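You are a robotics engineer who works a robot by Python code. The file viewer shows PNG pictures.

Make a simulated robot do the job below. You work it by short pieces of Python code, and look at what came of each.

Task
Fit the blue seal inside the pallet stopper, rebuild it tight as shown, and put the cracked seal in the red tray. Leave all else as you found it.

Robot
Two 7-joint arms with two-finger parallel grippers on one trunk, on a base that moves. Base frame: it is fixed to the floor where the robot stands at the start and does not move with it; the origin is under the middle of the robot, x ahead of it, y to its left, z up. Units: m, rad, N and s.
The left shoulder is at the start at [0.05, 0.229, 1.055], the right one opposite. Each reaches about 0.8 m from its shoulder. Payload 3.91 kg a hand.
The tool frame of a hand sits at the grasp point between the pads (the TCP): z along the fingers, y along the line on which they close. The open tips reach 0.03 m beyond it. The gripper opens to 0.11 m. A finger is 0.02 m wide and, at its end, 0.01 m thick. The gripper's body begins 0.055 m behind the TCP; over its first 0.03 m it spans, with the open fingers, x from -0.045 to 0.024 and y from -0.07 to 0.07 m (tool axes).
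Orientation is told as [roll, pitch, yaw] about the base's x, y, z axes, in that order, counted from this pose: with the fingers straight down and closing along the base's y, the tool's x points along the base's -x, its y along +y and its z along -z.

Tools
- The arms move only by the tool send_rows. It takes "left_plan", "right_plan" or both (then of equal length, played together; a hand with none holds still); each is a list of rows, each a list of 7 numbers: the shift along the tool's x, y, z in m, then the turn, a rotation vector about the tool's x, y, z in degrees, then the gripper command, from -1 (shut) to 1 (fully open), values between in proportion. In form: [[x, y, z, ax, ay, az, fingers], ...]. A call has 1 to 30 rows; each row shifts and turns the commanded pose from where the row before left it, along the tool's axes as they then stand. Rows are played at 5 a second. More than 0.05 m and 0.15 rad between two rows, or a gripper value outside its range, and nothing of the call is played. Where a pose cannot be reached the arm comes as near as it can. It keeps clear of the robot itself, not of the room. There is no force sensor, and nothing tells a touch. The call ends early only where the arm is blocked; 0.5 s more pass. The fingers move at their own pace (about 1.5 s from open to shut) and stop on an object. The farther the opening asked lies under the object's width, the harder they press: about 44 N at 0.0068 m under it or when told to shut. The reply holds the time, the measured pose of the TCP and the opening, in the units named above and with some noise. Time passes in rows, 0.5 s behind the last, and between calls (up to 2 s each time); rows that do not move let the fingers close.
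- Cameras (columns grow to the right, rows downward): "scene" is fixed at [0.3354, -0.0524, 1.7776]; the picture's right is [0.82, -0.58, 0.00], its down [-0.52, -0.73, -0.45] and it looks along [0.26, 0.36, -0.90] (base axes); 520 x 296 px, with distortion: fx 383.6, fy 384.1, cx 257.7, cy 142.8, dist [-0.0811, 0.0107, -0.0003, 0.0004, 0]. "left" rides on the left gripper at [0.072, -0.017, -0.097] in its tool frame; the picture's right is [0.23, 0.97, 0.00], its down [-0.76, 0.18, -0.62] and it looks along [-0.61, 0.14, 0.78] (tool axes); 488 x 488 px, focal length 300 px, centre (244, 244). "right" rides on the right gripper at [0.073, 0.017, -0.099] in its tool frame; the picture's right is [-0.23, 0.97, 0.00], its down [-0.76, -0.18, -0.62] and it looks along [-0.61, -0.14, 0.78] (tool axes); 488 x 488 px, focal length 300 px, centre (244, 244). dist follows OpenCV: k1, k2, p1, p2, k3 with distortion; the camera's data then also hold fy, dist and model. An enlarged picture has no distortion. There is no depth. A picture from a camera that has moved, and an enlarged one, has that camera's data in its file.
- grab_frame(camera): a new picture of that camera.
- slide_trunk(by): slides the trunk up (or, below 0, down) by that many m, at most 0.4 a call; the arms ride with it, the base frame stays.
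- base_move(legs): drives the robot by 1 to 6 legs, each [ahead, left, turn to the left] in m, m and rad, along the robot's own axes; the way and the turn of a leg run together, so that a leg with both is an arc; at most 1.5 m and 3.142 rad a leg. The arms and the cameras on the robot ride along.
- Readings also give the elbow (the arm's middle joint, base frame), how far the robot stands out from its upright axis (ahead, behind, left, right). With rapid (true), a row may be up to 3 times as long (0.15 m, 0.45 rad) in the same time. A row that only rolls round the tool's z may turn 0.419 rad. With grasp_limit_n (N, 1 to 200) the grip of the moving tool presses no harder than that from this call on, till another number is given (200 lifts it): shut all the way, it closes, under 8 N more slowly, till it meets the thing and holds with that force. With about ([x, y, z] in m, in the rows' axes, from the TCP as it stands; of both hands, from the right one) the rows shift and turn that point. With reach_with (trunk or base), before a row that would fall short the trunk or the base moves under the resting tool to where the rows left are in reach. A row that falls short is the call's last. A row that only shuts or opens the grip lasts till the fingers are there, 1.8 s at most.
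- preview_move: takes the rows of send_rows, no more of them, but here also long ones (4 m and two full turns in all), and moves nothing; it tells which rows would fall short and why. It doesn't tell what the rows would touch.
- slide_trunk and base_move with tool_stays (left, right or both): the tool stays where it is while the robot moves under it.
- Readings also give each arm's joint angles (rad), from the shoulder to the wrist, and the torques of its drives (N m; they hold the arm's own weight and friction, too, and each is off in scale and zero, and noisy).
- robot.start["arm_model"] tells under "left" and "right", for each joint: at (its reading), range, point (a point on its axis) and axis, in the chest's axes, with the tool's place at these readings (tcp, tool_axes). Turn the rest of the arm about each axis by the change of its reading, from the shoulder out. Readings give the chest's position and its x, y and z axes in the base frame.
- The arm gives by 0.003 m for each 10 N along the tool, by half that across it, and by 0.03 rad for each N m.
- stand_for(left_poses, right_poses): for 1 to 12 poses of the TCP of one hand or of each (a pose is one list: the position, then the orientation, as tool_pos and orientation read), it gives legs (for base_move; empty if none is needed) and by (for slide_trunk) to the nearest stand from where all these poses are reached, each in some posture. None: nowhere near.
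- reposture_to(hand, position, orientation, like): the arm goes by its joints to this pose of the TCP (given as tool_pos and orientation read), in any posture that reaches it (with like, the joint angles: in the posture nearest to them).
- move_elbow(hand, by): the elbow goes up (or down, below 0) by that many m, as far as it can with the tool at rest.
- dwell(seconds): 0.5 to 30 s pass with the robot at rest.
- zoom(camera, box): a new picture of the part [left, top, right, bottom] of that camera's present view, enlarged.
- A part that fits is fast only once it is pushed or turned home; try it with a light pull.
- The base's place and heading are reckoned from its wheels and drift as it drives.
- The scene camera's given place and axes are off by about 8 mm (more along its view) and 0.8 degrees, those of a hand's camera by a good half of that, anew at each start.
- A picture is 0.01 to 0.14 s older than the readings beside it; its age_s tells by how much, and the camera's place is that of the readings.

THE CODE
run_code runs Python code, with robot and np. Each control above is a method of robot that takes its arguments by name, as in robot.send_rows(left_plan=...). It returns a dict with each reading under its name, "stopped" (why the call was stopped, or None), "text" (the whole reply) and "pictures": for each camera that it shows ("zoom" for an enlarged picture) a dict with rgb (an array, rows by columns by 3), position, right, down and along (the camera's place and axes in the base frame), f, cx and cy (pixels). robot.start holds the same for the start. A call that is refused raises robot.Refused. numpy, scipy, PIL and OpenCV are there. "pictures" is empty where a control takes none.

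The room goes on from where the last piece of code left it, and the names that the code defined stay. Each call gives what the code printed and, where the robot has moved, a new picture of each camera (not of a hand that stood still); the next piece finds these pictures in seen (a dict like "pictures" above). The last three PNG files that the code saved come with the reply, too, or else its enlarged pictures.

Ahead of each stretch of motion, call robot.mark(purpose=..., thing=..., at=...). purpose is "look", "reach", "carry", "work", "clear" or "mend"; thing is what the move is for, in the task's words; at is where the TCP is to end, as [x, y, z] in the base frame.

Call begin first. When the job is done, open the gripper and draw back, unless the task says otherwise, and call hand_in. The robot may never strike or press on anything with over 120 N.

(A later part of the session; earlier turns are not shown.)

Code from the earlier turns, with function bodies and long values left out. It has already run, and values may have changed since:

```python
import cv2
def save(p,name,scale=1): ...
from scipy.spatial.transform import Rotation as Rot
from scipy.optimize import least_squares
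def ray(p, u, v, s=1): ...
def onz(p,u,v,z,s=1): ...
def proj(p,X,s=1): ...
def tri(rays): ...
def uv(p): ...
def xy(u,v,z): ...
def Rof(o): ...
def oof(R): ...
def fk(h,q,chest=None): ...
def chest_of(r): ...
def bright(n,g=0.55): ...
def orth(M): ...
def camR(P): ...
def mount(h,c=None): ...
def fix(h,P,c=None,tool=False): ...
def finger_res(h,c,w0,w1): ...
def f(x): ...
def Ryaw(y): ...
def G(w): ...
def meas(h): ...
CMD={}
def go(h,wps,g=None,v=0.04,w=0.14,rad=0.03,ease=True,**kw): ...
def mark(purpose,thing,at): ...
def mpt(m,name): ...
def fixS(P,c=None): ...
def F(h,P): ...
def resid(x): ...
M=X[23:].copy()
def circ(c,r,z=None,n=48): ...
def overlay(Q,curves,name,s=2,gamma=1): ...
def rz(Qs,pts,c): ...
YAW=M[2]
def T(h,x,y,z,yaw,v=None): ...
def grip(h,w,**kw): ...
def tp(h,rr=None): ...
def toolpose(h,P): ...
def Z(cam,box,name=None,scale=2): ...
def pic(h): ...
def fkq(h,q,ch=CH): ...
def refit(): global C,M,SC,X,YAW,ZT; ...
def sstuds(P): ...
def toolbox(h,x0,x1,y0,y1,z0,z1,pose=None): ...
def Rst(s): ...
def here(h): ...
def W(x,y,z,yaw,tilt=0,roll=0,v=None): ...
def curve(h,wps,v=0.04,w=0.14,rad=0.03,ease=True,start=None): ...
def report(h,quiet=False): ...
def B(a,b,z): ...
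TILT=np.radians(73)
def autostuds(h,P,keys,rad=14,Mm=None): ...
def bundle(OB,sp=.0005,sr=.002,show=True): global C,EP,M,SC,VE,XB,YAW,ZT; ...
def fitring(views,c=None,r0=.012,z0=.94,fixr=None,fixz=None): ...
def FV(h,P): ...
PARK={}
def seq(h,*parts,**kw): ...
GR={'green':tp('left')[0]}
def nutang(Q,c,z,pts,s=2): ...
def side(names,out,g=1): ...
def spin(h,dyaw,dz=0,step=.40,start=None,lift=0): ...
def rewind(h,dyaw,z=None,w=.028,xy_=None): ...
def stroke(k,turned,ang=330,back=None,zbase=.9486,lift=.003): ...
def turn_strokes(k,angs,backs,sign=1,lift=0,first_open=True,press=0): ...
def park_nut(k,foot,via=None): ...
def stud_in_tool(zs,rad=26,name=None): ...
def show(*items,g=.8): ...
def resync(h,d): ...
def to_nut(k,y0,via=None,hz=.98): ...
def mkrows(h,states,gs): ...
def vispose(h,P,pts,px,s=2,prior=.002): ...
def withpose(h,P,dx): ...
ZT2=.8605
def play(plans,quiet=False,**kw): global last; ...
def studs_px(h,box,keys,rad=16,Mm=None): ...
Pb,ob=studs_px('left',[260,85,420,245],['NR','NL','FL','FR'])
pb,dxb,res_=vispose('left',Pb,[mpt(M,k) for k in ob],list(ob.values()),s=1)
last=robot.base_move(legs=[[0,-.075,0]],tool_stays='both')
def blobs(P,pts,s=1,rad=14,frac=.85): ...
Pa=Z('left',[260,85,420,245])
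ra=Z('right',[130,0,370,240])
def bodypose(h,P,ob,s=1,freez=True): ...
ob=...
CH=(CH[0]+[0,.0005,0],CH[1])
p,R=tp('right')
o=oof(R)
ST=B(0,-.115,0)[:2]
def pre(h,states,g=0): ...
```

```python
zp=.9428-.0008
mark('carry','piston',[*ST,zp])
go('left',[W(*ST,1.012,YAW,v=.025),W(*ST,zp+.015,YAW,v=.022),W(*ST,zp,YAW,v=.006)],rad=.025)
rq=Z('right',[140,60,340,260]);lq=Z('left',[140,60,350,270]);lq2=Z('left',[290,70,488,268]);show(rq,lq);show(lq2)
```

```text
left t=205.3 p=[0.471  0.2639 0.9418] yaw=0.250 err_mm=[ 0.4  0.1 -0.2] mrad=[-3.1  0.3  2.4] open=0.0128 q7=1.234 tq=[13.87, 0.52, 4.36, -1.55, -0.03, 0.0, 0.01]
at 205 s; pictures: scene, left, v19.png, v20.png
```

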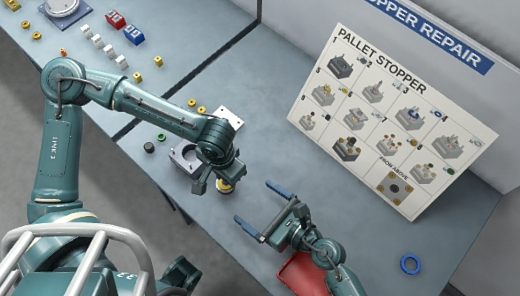

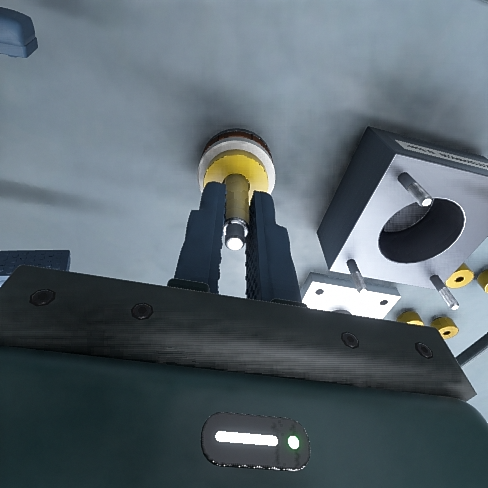

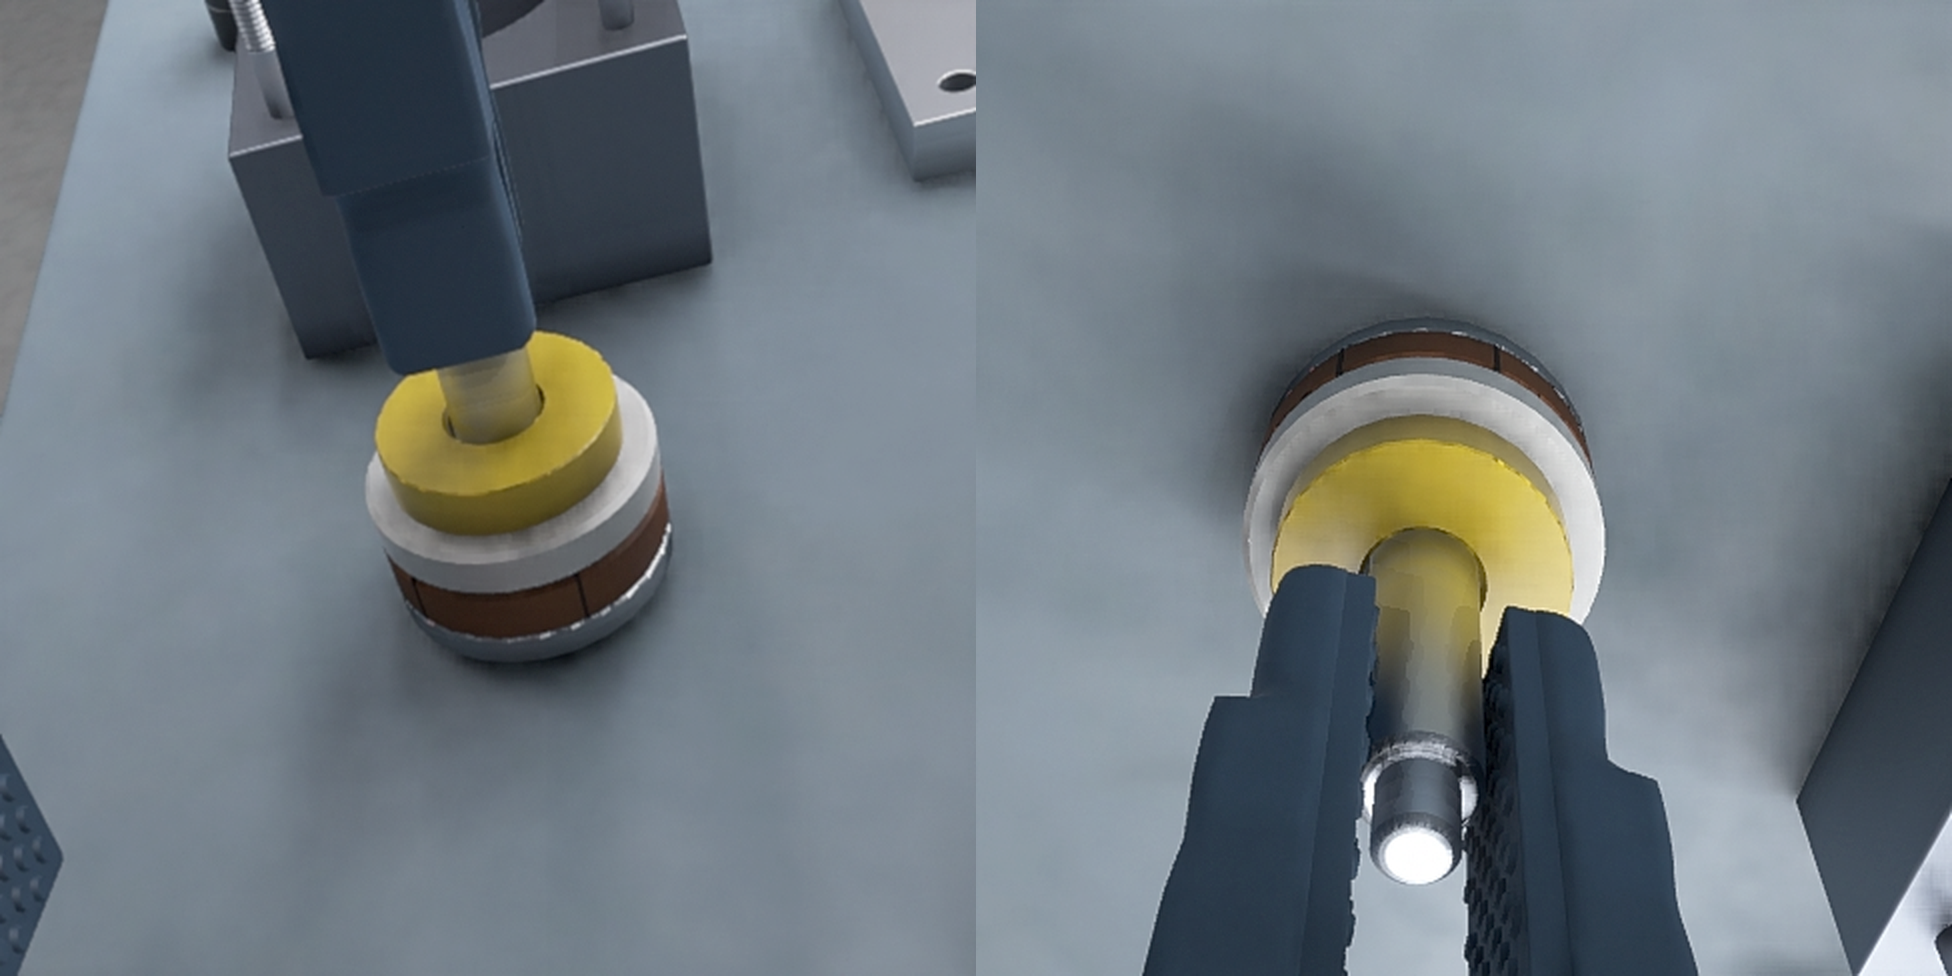

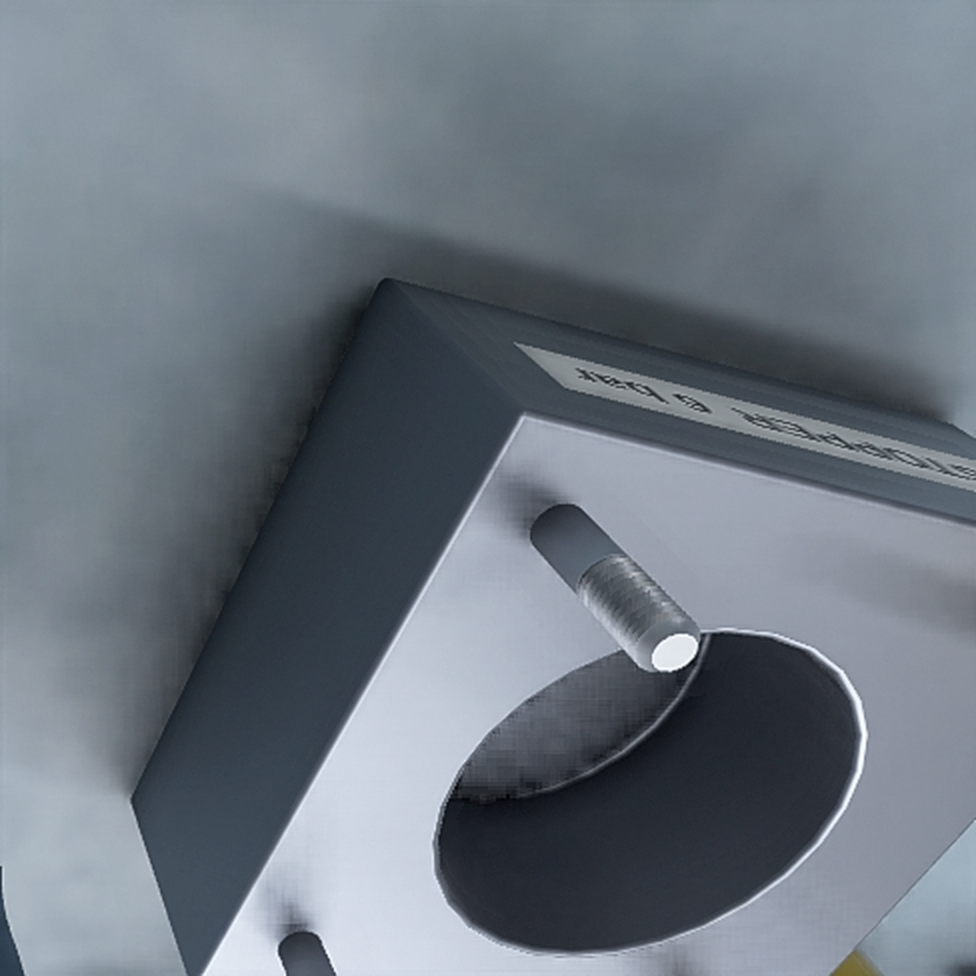

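```python
h0=here('left')
mark('reach','yellow ring',[*ST,.915])
grip('left',.048,quiet=True)
lq3=Z('left',[140,60,350,270])
go('left',[W(*ST,.915,YAW,v=.01)])
rq=Z('right',[140,60,340,260]);lq=Z('left',[130,110,350,330]);show(lq3,lq);show(rq)
```

```text
left t=207.5 p=[0.472  0.264  0.9148] yaw=0.250 err_mm=[ 1.4  0.2 -0.2] mrad=[-4.  -0.9  2.4] open=0.0479 q7=1.25 tq=[13.28, 0.43, 3.51, -1.21, -0.09, 0.05, 0.08]
at 207 s; pictures: scene, left, v21.png, v22.png
```

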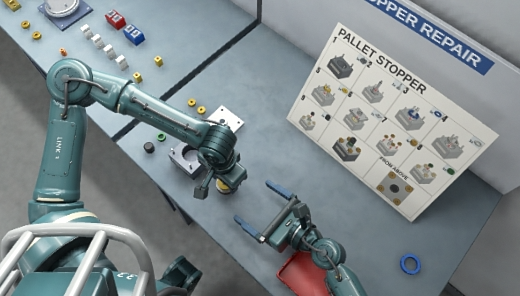

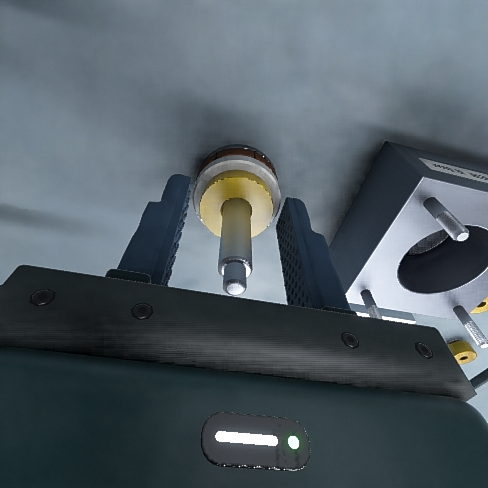

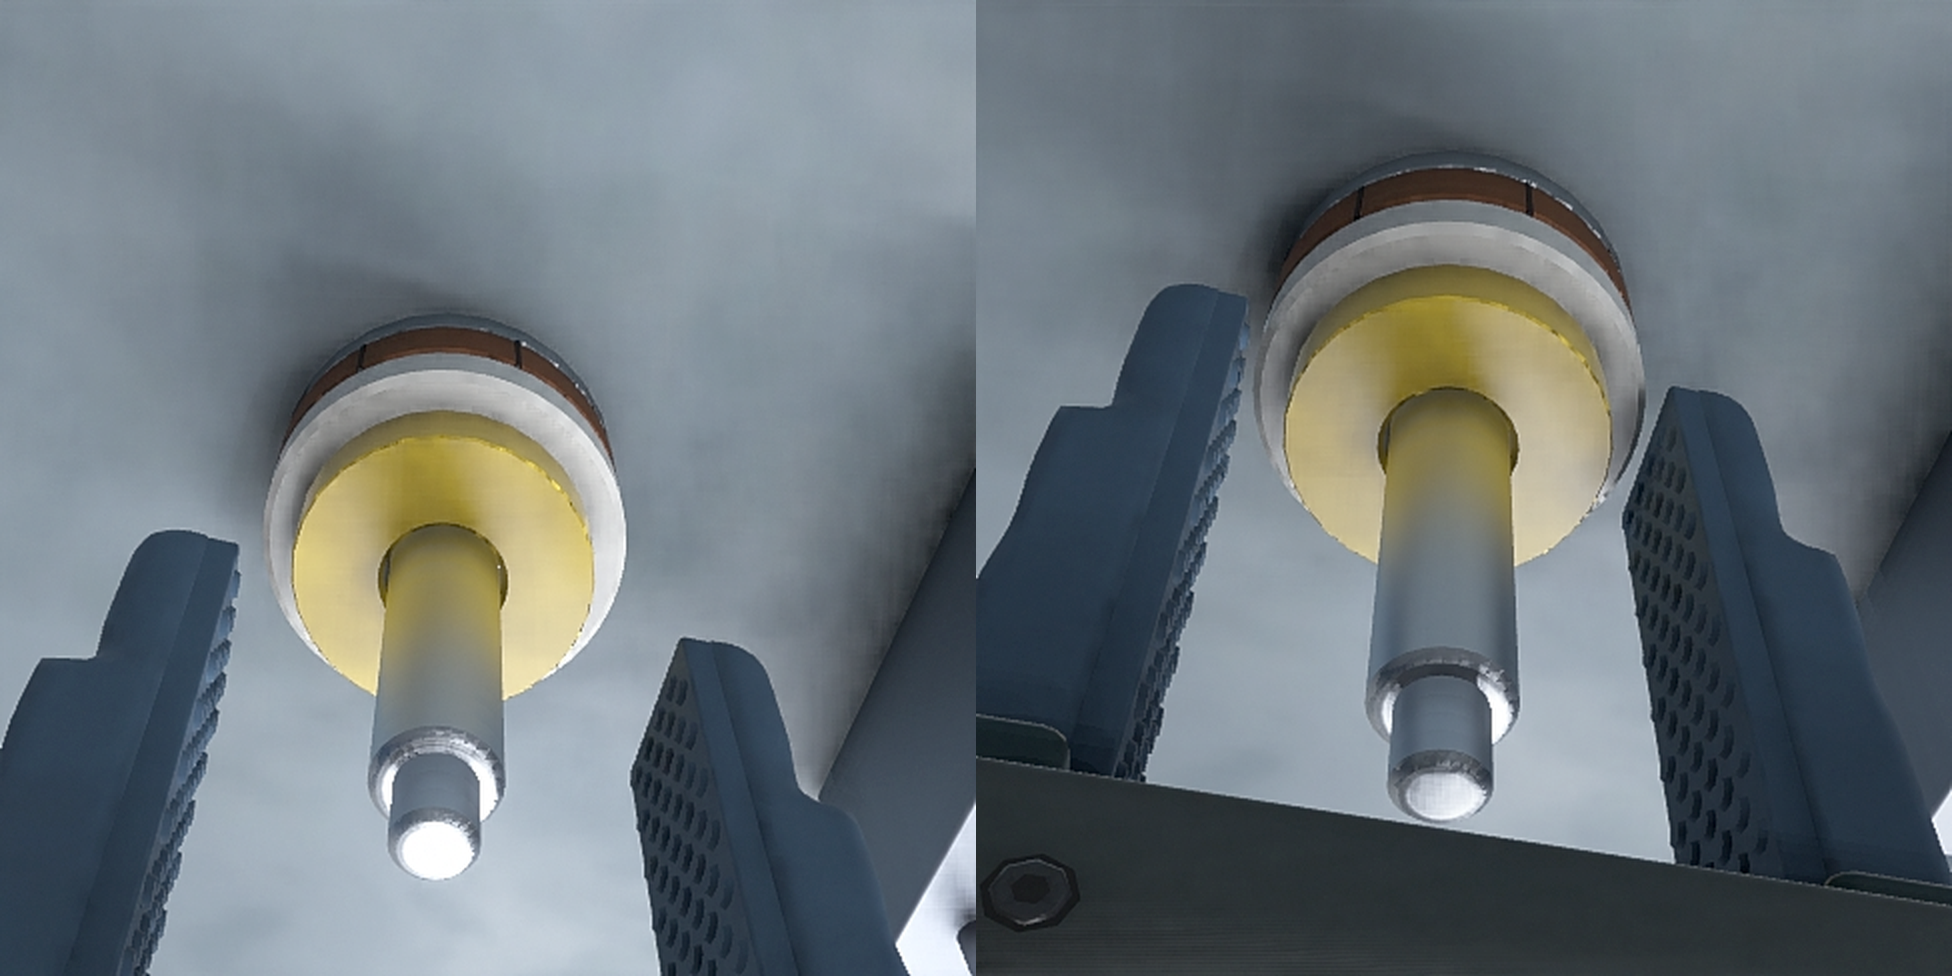

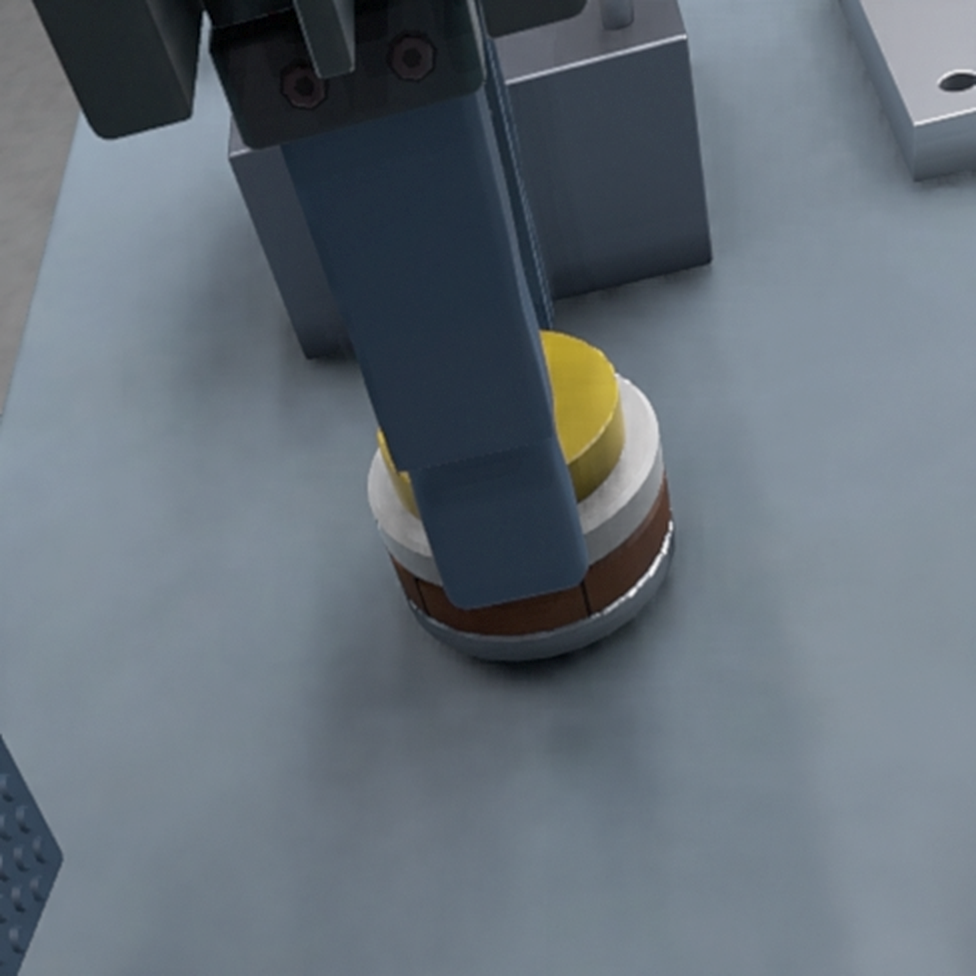

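```python
Qt=fix('left',lq,tool=True);Q3=fix('left',lq3,tool=True)
yt=[(475,295),(309,425),(636,435),(360,335),(590,338),(350,530),(590,535)]
print('yellow top (tool)',fitring([(Qt,2,yt)],None,z0=.024,r0=.018,fixr=.018), fitring([(Qt,2,yt)],[0,0],z0=.024,r0=.018))
print('rod top',tri([ray(Qt,466,793,2),(np.zeros(3),np.array([0,0,1.]))]),tri([ray(Q3,438,851,2),(np.zeros(3),np.array([0,0,1.]))]))
print('yellow bot',fitring([(Qt,2,[(475,263),(380,292),(575,295)])],[0,0],z0=.03,fixr=.018))
mark('work','yellow ring',[*ST,.925])
grip('left',0);GR['yellow']=here('left')[:3]
go('left',[here('left')+[0,0,.010,0,0,0]],v=.004)
show(Z('right',[140,60,340,260]),Z('left',[130,110,350,330]))
```

```text
yellow top (tool) (array([ 0.0024, -0.0002]), 0.018, np.float64(0.0188), array([ 0.1, -0. , -0.1, -0.2,  0.1,  0.1, -0. ])) (array([0, 0]), np.float64(0.0186), np.float64(0.0227), array([ 0.1, -0.4,  0.2, -0.4,  0.3, -0.1,  0.2]))
rod top (array([ 0.    ,  0.0002, -0.0302]), [0.00019100869602178515, 0.00019100869602178624]) (array([-0.    , -0.0002, -0.0035]), [0.00019213854952183904, 0.00019213854952184004])
yellow bot (array([0, 0]), 0.018, np.float64(0.032), array([-0. , -0.4,  0.4]))
left t=208.0 p=[0.472  0.264  0.9148] yaw=0.250 err_mm=[ 1.4  0.2 -0.2] mrad=[-4.  -0.9  2.4] open=0.0369 q7=1.25 tq=[13.3, 1.28, 3.57, -1.13, -0.01, -0.03, 0.03]
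left t=209.1 p=[0.4707 0.2641 0.9253] yaw=0.250 err_mm=[0.2 0.4 0.3] mrad=[-3.  -0.2  2.2] open=0.0369 q7=1.243 tq=[13.58, 0.53, 3.92, -1.45, 0.12, -0.13, -0.02]
at 209 s; pictures: scene, left, v23.png
```

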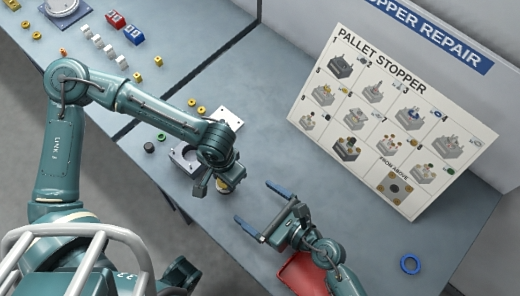

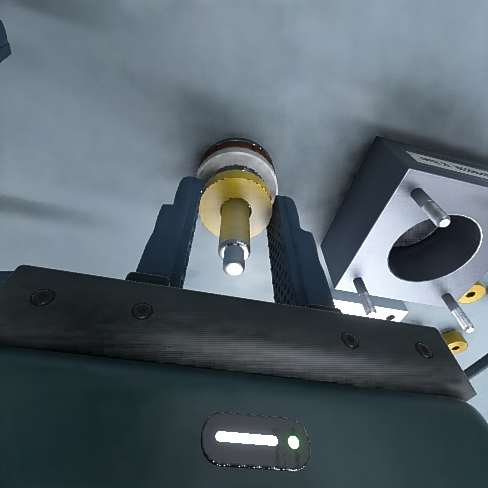

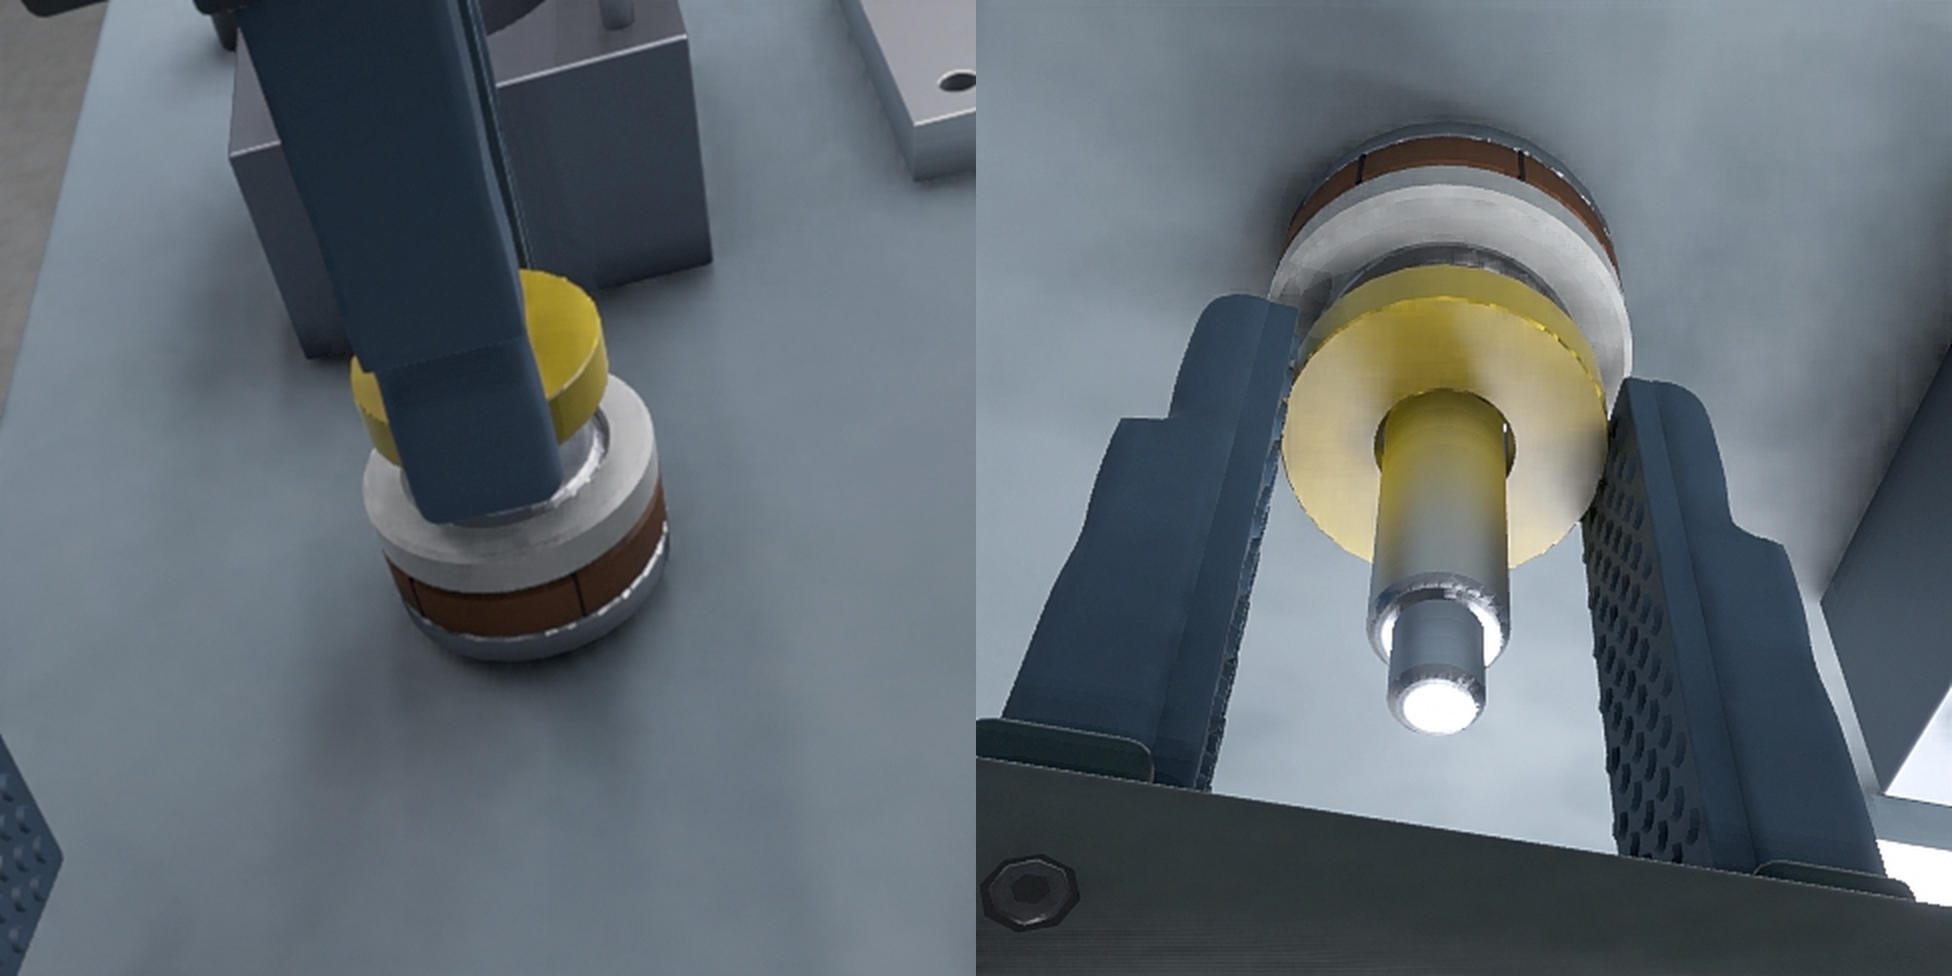

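```python
pk=B(.060,-.092,ZT2+.032-.0003);h0=here('left')
mark('carry','yellow ring',pk)
go('left',[W(*h0[:2],.972,YAW,v=.009),W(*h0[:2],.997,YAW,v=.015),W(*pk[:2],.99,YAW,v=.025),W(*pk[:2],pk[2]+.012,YAW,v=.025),W(*pk,YAW,v=.006)],rad=.008)
PARK['yellow']=dict(cmd=here('left'),act=tp('left')[0])
rq=Z('right',[160,20,400,260]);lq=Z('left',[60,30,360,330]);show(rq,lq)
```

```text
left t=212.7 p=[0.5231 0.3023 0.8931] yaw=0.250 err_mm=[0.1 1.3 0.9] mrad=[-3.1  0.5  2.3] open=0.0369 q7=1.052 tq=[14.76, 0.97, 3.87, -1.11, -0.05, 0.01, 0.03]
at 213 s; pictures: scene, left, v24.png
```

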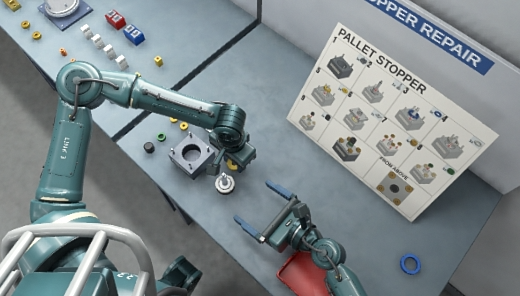

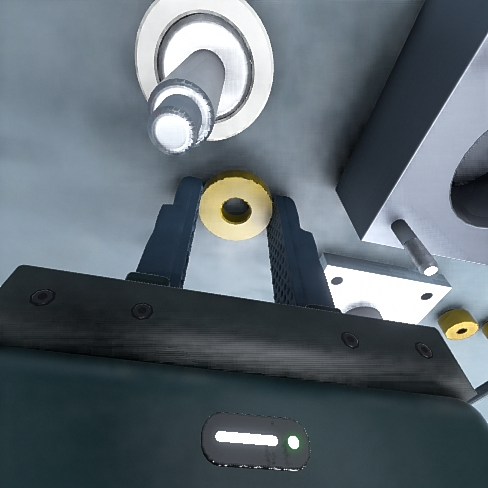

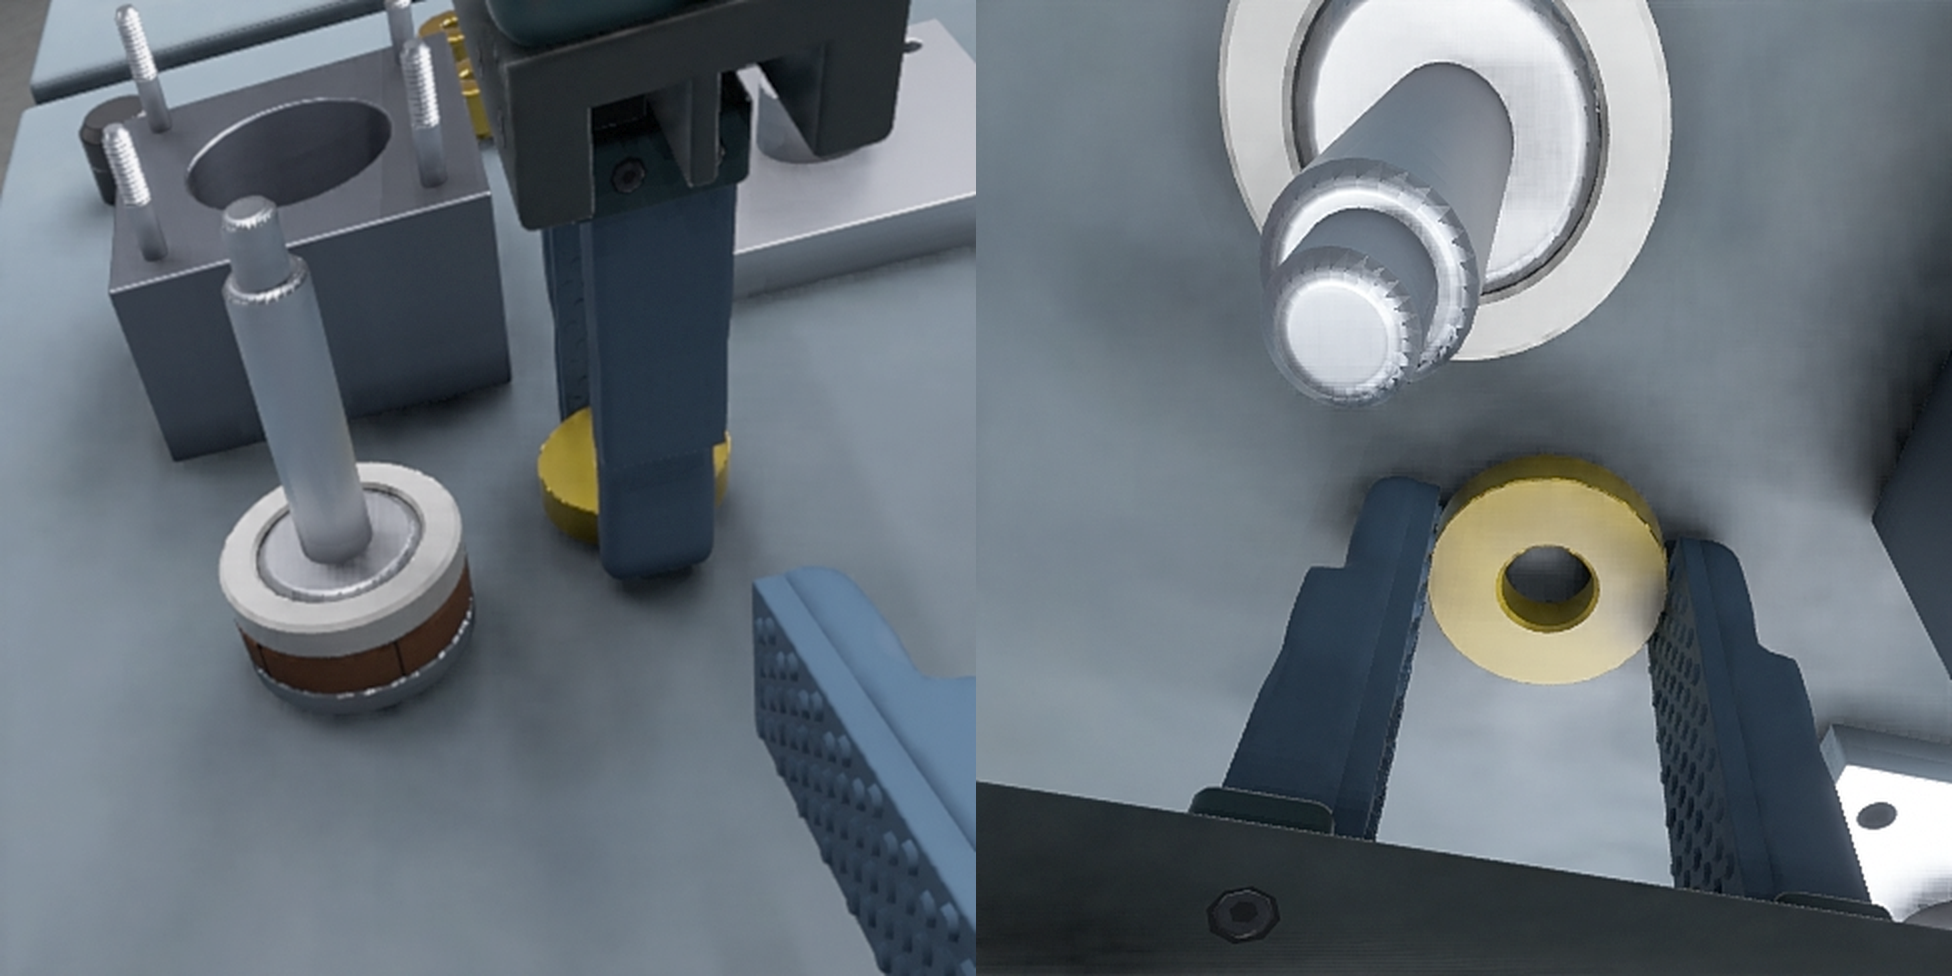

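```python
QL=fix('left',lq);QR=fix('right',rq)
rt=tri([ray(QL,361,330,2),ray(QR,247,210,2)]);print('rod top',rt)
print('white L',fitring([(QL,2,[(243,70),(695,110),(500,359),(620,300),(275,215)])],None,fixz=.8825,r0=.023))
print('white R',fitring([(QR,2,[(220,575),(330,628),(430,590),(461,515),(385,463),(250,515)])],None,fixz=.8825,r0=.023))
print('hub hole L',fitring([(QL,2,[(308,100),(632,130),(520,300),(590,240),(330,20)])],None,fixz=.883,r0=.016))
print(ST)
h0=here('left');PS=ST+np.array([-.0002,0])
mark('clear','yellow ring',h0+[0,0,.03,0,0,0]);grip('left',.047,quiet=True)
mark('reach','white ring',[*PS,.907])
s=curve('left',[W(*h0[:2],.925,YAW,v=.015),W(*B(.03,-.108,.93),YAW,v=.02),W(*PS,.928,YAW,v=.02),W(*PS,.907,YAW,v=.008)],rad=.01)
play({'left':(s,[G(.047)]*2+[G(.058)]*(len(s)-2))})
rq=Z('right',[140,60,340,260]);lq=Z('left',[130,110,350,330]);show(rq,lq)
```

```text
rod top (array([0.471 , 0.2645, 0.9448]), [0.0004412077845401129, 0.00044120778454000413])
white L (array([0.4715, 0.2646]), np.float64(0.0232), 0.8825, array([-0.1,  0.1,  0.2, -0.3,  0. ]))
white R (array([0.4708, 0.2642]), np.float64(0.0232), 0.8825, array([ 0.6, -0.6,  0.5, -0.2,  0.1, -0.5]))
hub hole L (array([0.4717, 0.2646]), np.float64(0.0165), 0.883, array([ 0.1,  0.4,  0.3, -0.6, -0.1]))
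[0.4706 0.2638]
left t=215.3 p=[0.4705 0.263  0.9083] yaw=0.250 err_mm=[ 0.2 -0.7  1.3] mrad=[-2.6 -1.   1.6] open=0.0577 q7=1.243 tq=[13.17, 1.69, 3.63, -1.08, -0.07, -0.02, 0.03]
at 215 s; pictures: scene, left, v25.png
```

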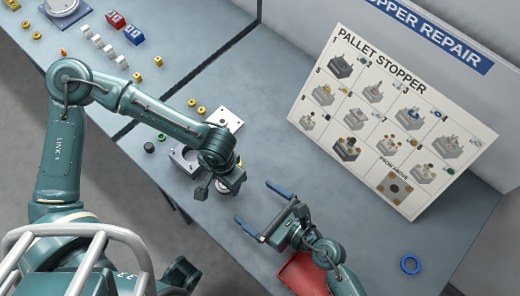

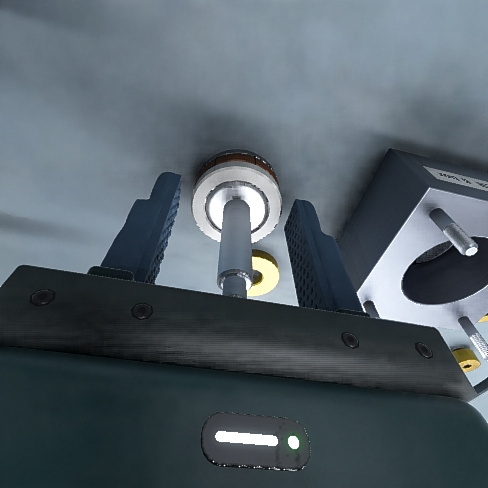

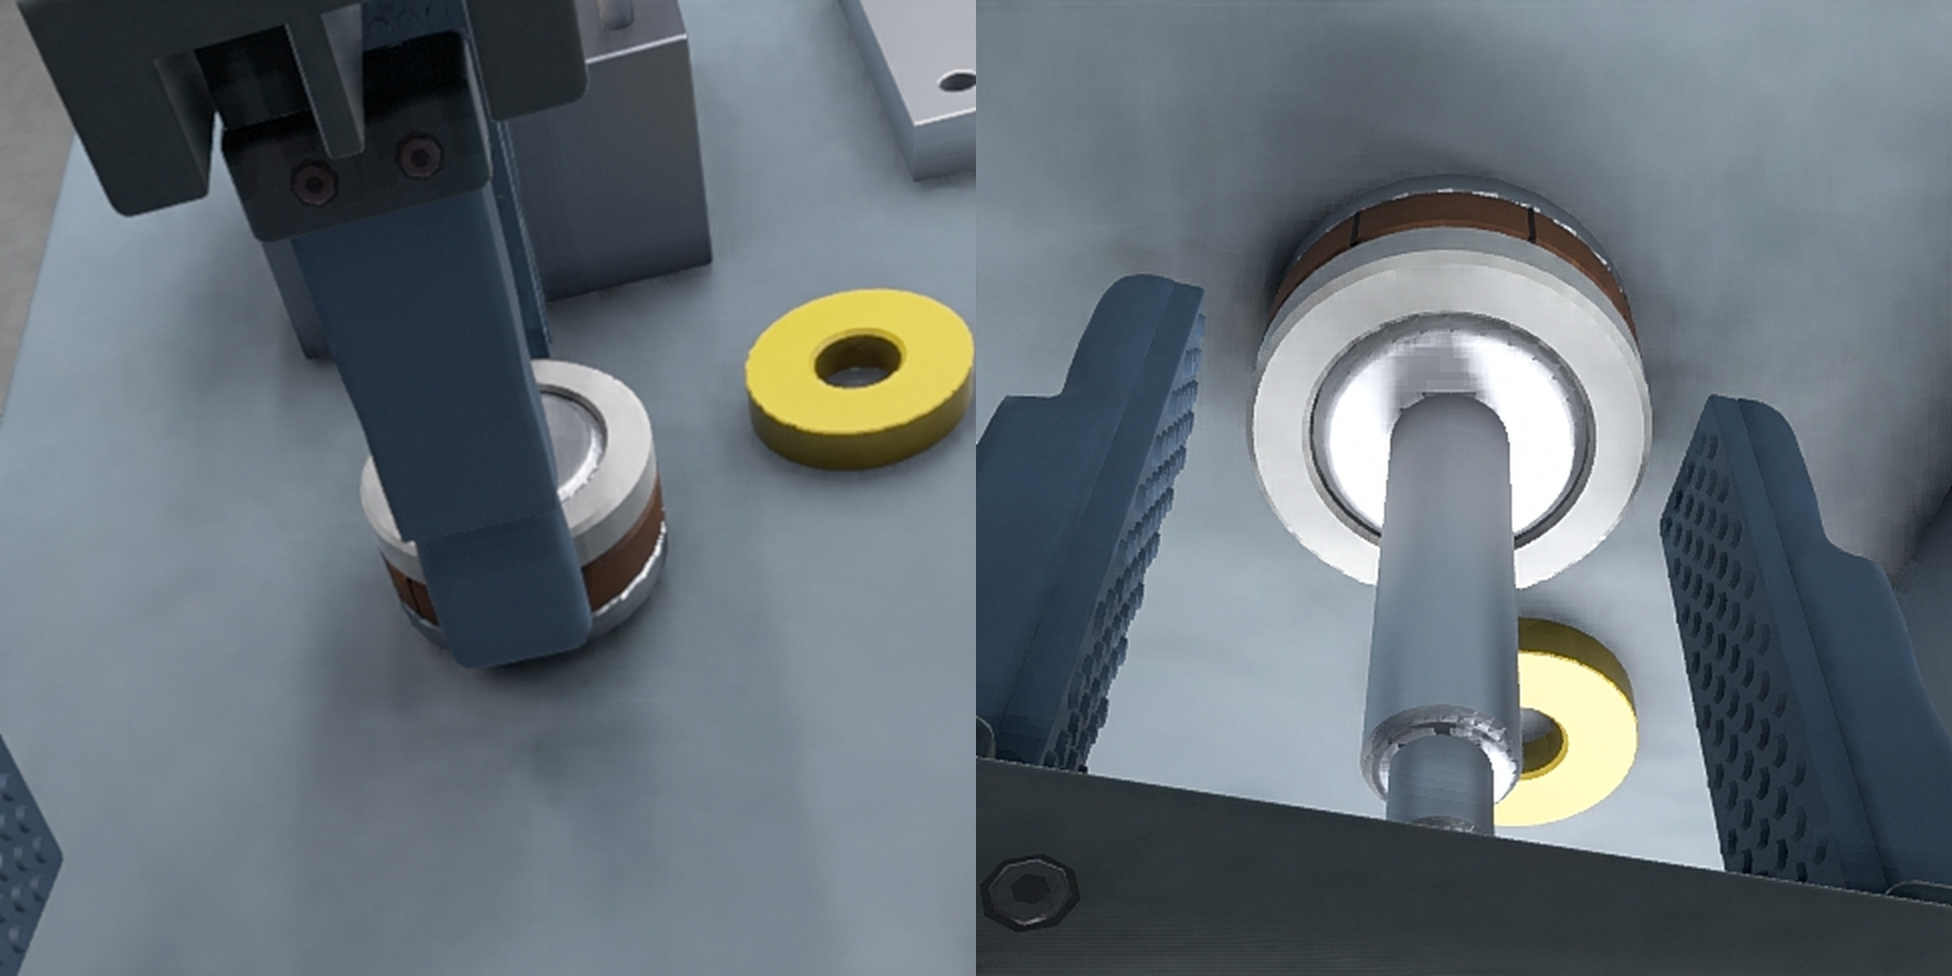

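```python
Qt=fix('left',lq,tool=True)
wt=[(475,250),(277,420),(676,425),(330,305),(620,310),(330,540),(610,555)]
print('white top outer',fitring([(Qt,2,wt)],None,z0=.024,fixr=.0232),fitring([(Qt,2,wt)],[0,0],z0=.024,r0=.023))
wb=fitring([(Qt,2,[(475,226),(380,245),(560,243)])],[0,0],z0=.03,fixr=.0232);print('white bot',wb)
print('brown bot',fitring([(Qt,2,[(475,193),(380,212),(560,210)])],[0,0],z0=.04,fixr=.0232))
print('flange bot',fitring([(Qt,2,[(475,174),(400,187),(550,188)])],[0,0],z0=.045,fixr=.0235))
if .0308<wb[2]<.0345:
    mark('work','white ring',[*PS,.92])
    grip('left',0);GR['white']=here('left')[:3]
    go('left',[here('left')+[0,0,.012,0,0,0]],v=.004)
    show(Z('right',[140,60,340,260]),Z('left',[130,110,350,330]))
```

```text
white top outer (array([-0.0014,  0.001 ]), 0.0232, np.float64(0.0267), array([ 0.3, -0.1, -0.1,  0.1, -0.3, -0.1,  0.2])) (array([0, 0]), np.float64(0.0227), np.float64(0.0241), array([ 0.3, -0.8,  0.7, -0.4,  0.2, -0.6,  0.7]))
white bot (array([0, 0]), 0.0232, np.float64(0.0299), array([-0. , -0.2,  0.2]))
brown bot (array([0, 0]), 0.0232, np.float64(0.0392), array([-0.2, -0.1,  0.2]))
flange bot (array([0, 0]), 0.0235, np.float64(0.0438), array([-0. , -0.1,  0.2]))
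at 215 s; pictures: none, as the robot has not moved
```

```python
s=here('left')+[.0005,.0011,0,0,0,0]
mark('work','white ring',[*PS,.92])
seq('left',([s],G(.053)),([s],-1));GR['white']=here('left')[:3]
lw=Z('left',[130,110,350,330])
go('left',[here('left')+[0,0,.012,0,0,0]],v=.004)
show(Z('right',[140,60,340,260]),Z('left',[130,110,350,330]))
```

```text
left t=216.4 p=[0.4709 0.2659 0.9081] yaw=0.250 err_mm=[0.1 1.1 1.1] mrad=[-3.2  0.5  1.6] open=0.0458 q7=1.234 tq=[13.18, 1.36, 3.84, -1.11, 0.03, -0.05, -0.02]
left t=217.5 p=[0.4709 0.266  0.9194] yaw=0.250 err_mm=[-0.   1.2  0.4] mrad=[-3.7 -0.5  0.4] open=0.0458 q7=1.223 tq=[13.7, 0.8, 3.7, -1.5, 0.05, -0.06, 0.0]
at 218 s; pictures: scene, left, v26.png
```

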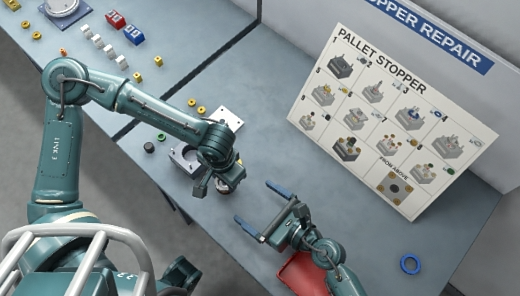

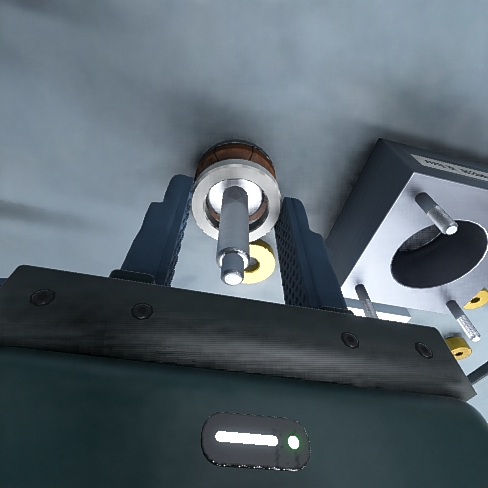

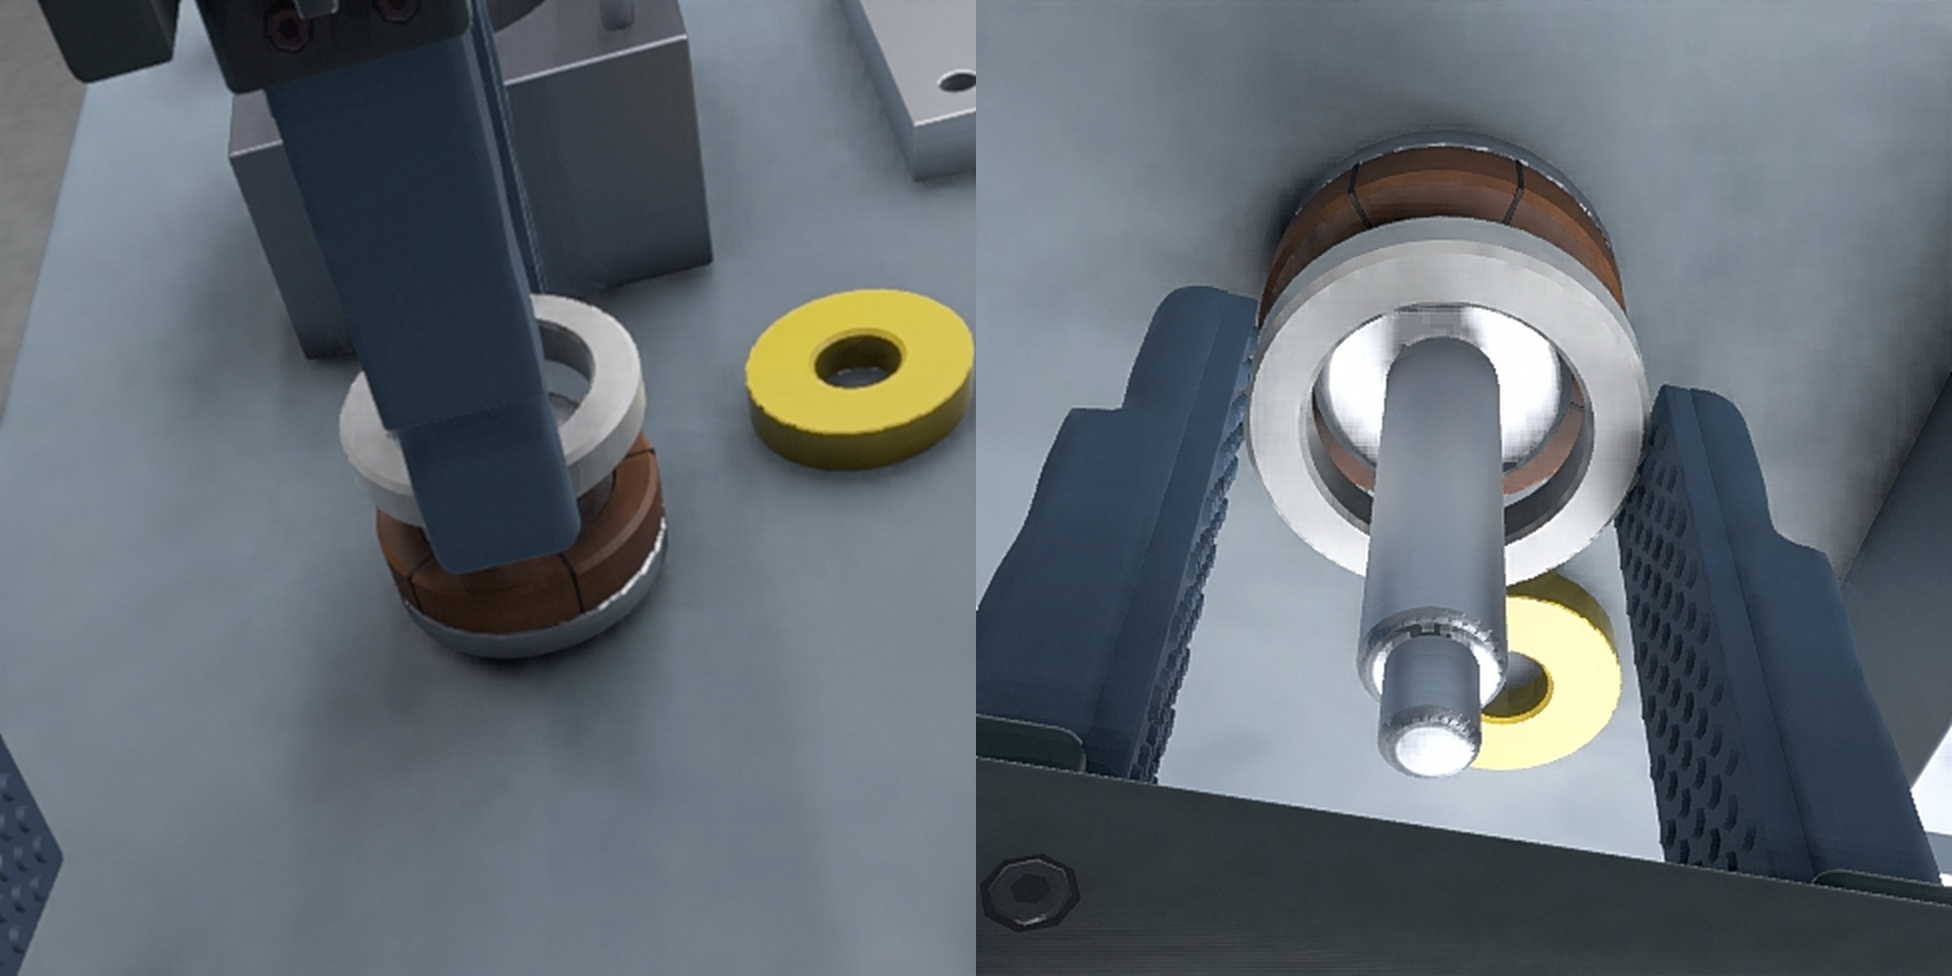

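```python
PS=np.array([.4711,.2648]);RY=YAW-.35
h0=here('left');hr=here('right')
WAIT=B(0,.05,1.0)
sl=curve('left',[W(*h0[:2],.965,YAW,v=.014),W(*h0[:2],1.0,YAW,v=.022),W(*WAIT,YAW,v=.04)],rad=.012)
sr=curve('right',[W(*B(0,-.24,1.0),RY-.3,.32),W(*PS,1.005,RY,0,v=.03),W(*PS,.93,RY,0,v=.022),W(*PS,.9002,RY,0,v=.009)],rad=.025)
print(len(sl),len(sr))
n_=max(len(sl),len(sr));SL=sl+[sl[-1]]*(n_-len(sl))
print([round(float(np.linalg.norm(a[:2]-b[:2])),3) for a,b in zip(SL,sr)])
pv=robot.preview_move(left_plan=mkrows('left',SL,-1),right_plan=mkrows('right',sr,G(.058)))['text'];print(pv)
if 'every row' in pv:
    mark('reach','cracked seal',sr[-1])
    play({'left':(sl,None),'right':(sr,G(.058))});print(last['right_joint angles'],last['right_elbow'])
    rq=Z('right',[140,110,360,330]);lq=Z('left',[0,60,200,260]);show(rq,lq)
```

```text
10 21
[0.116, 0.117, 0.118, 0.119, 0.12, 0.151, 0.19, 0.229, 0.265, 0.279, 0.259, 0.229, 0.2, 0.172, 0.164, 0.164, 0.164, 0.164, 0.164, 0.164, 0.164]
every row is in reach
left t=222.1 p=[0.4305 0.4243 0.9988] yaw=0.250 err_mm=[ 0.8  0.7 -1.2] mrad=[-3.9  0.7  2. ] open=0.0457 q7=0.824 tq=[10.54, 7.09, 3.91, -1.52, -0.01, -0.1, 0.01]
right t=222.1 p=[0.4711 0.265  0.8993] yaw=-0.100 err_mm=[ 0.   0.2 -0.9] mrad=[ 1.4  0.4 -4.3] open=0.0579 q7=-1.438 tq=[13.32, 3.96, 4.81, -1.91, -0.13, -0.17, 0.04]
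[1.941, -0.194, -1.887, 1.321, -1.107, 1.309, -1.438] [0.4585, -0.0301, 1.1585]
at 222 s; pictures: scene, right, left, v27.png
```

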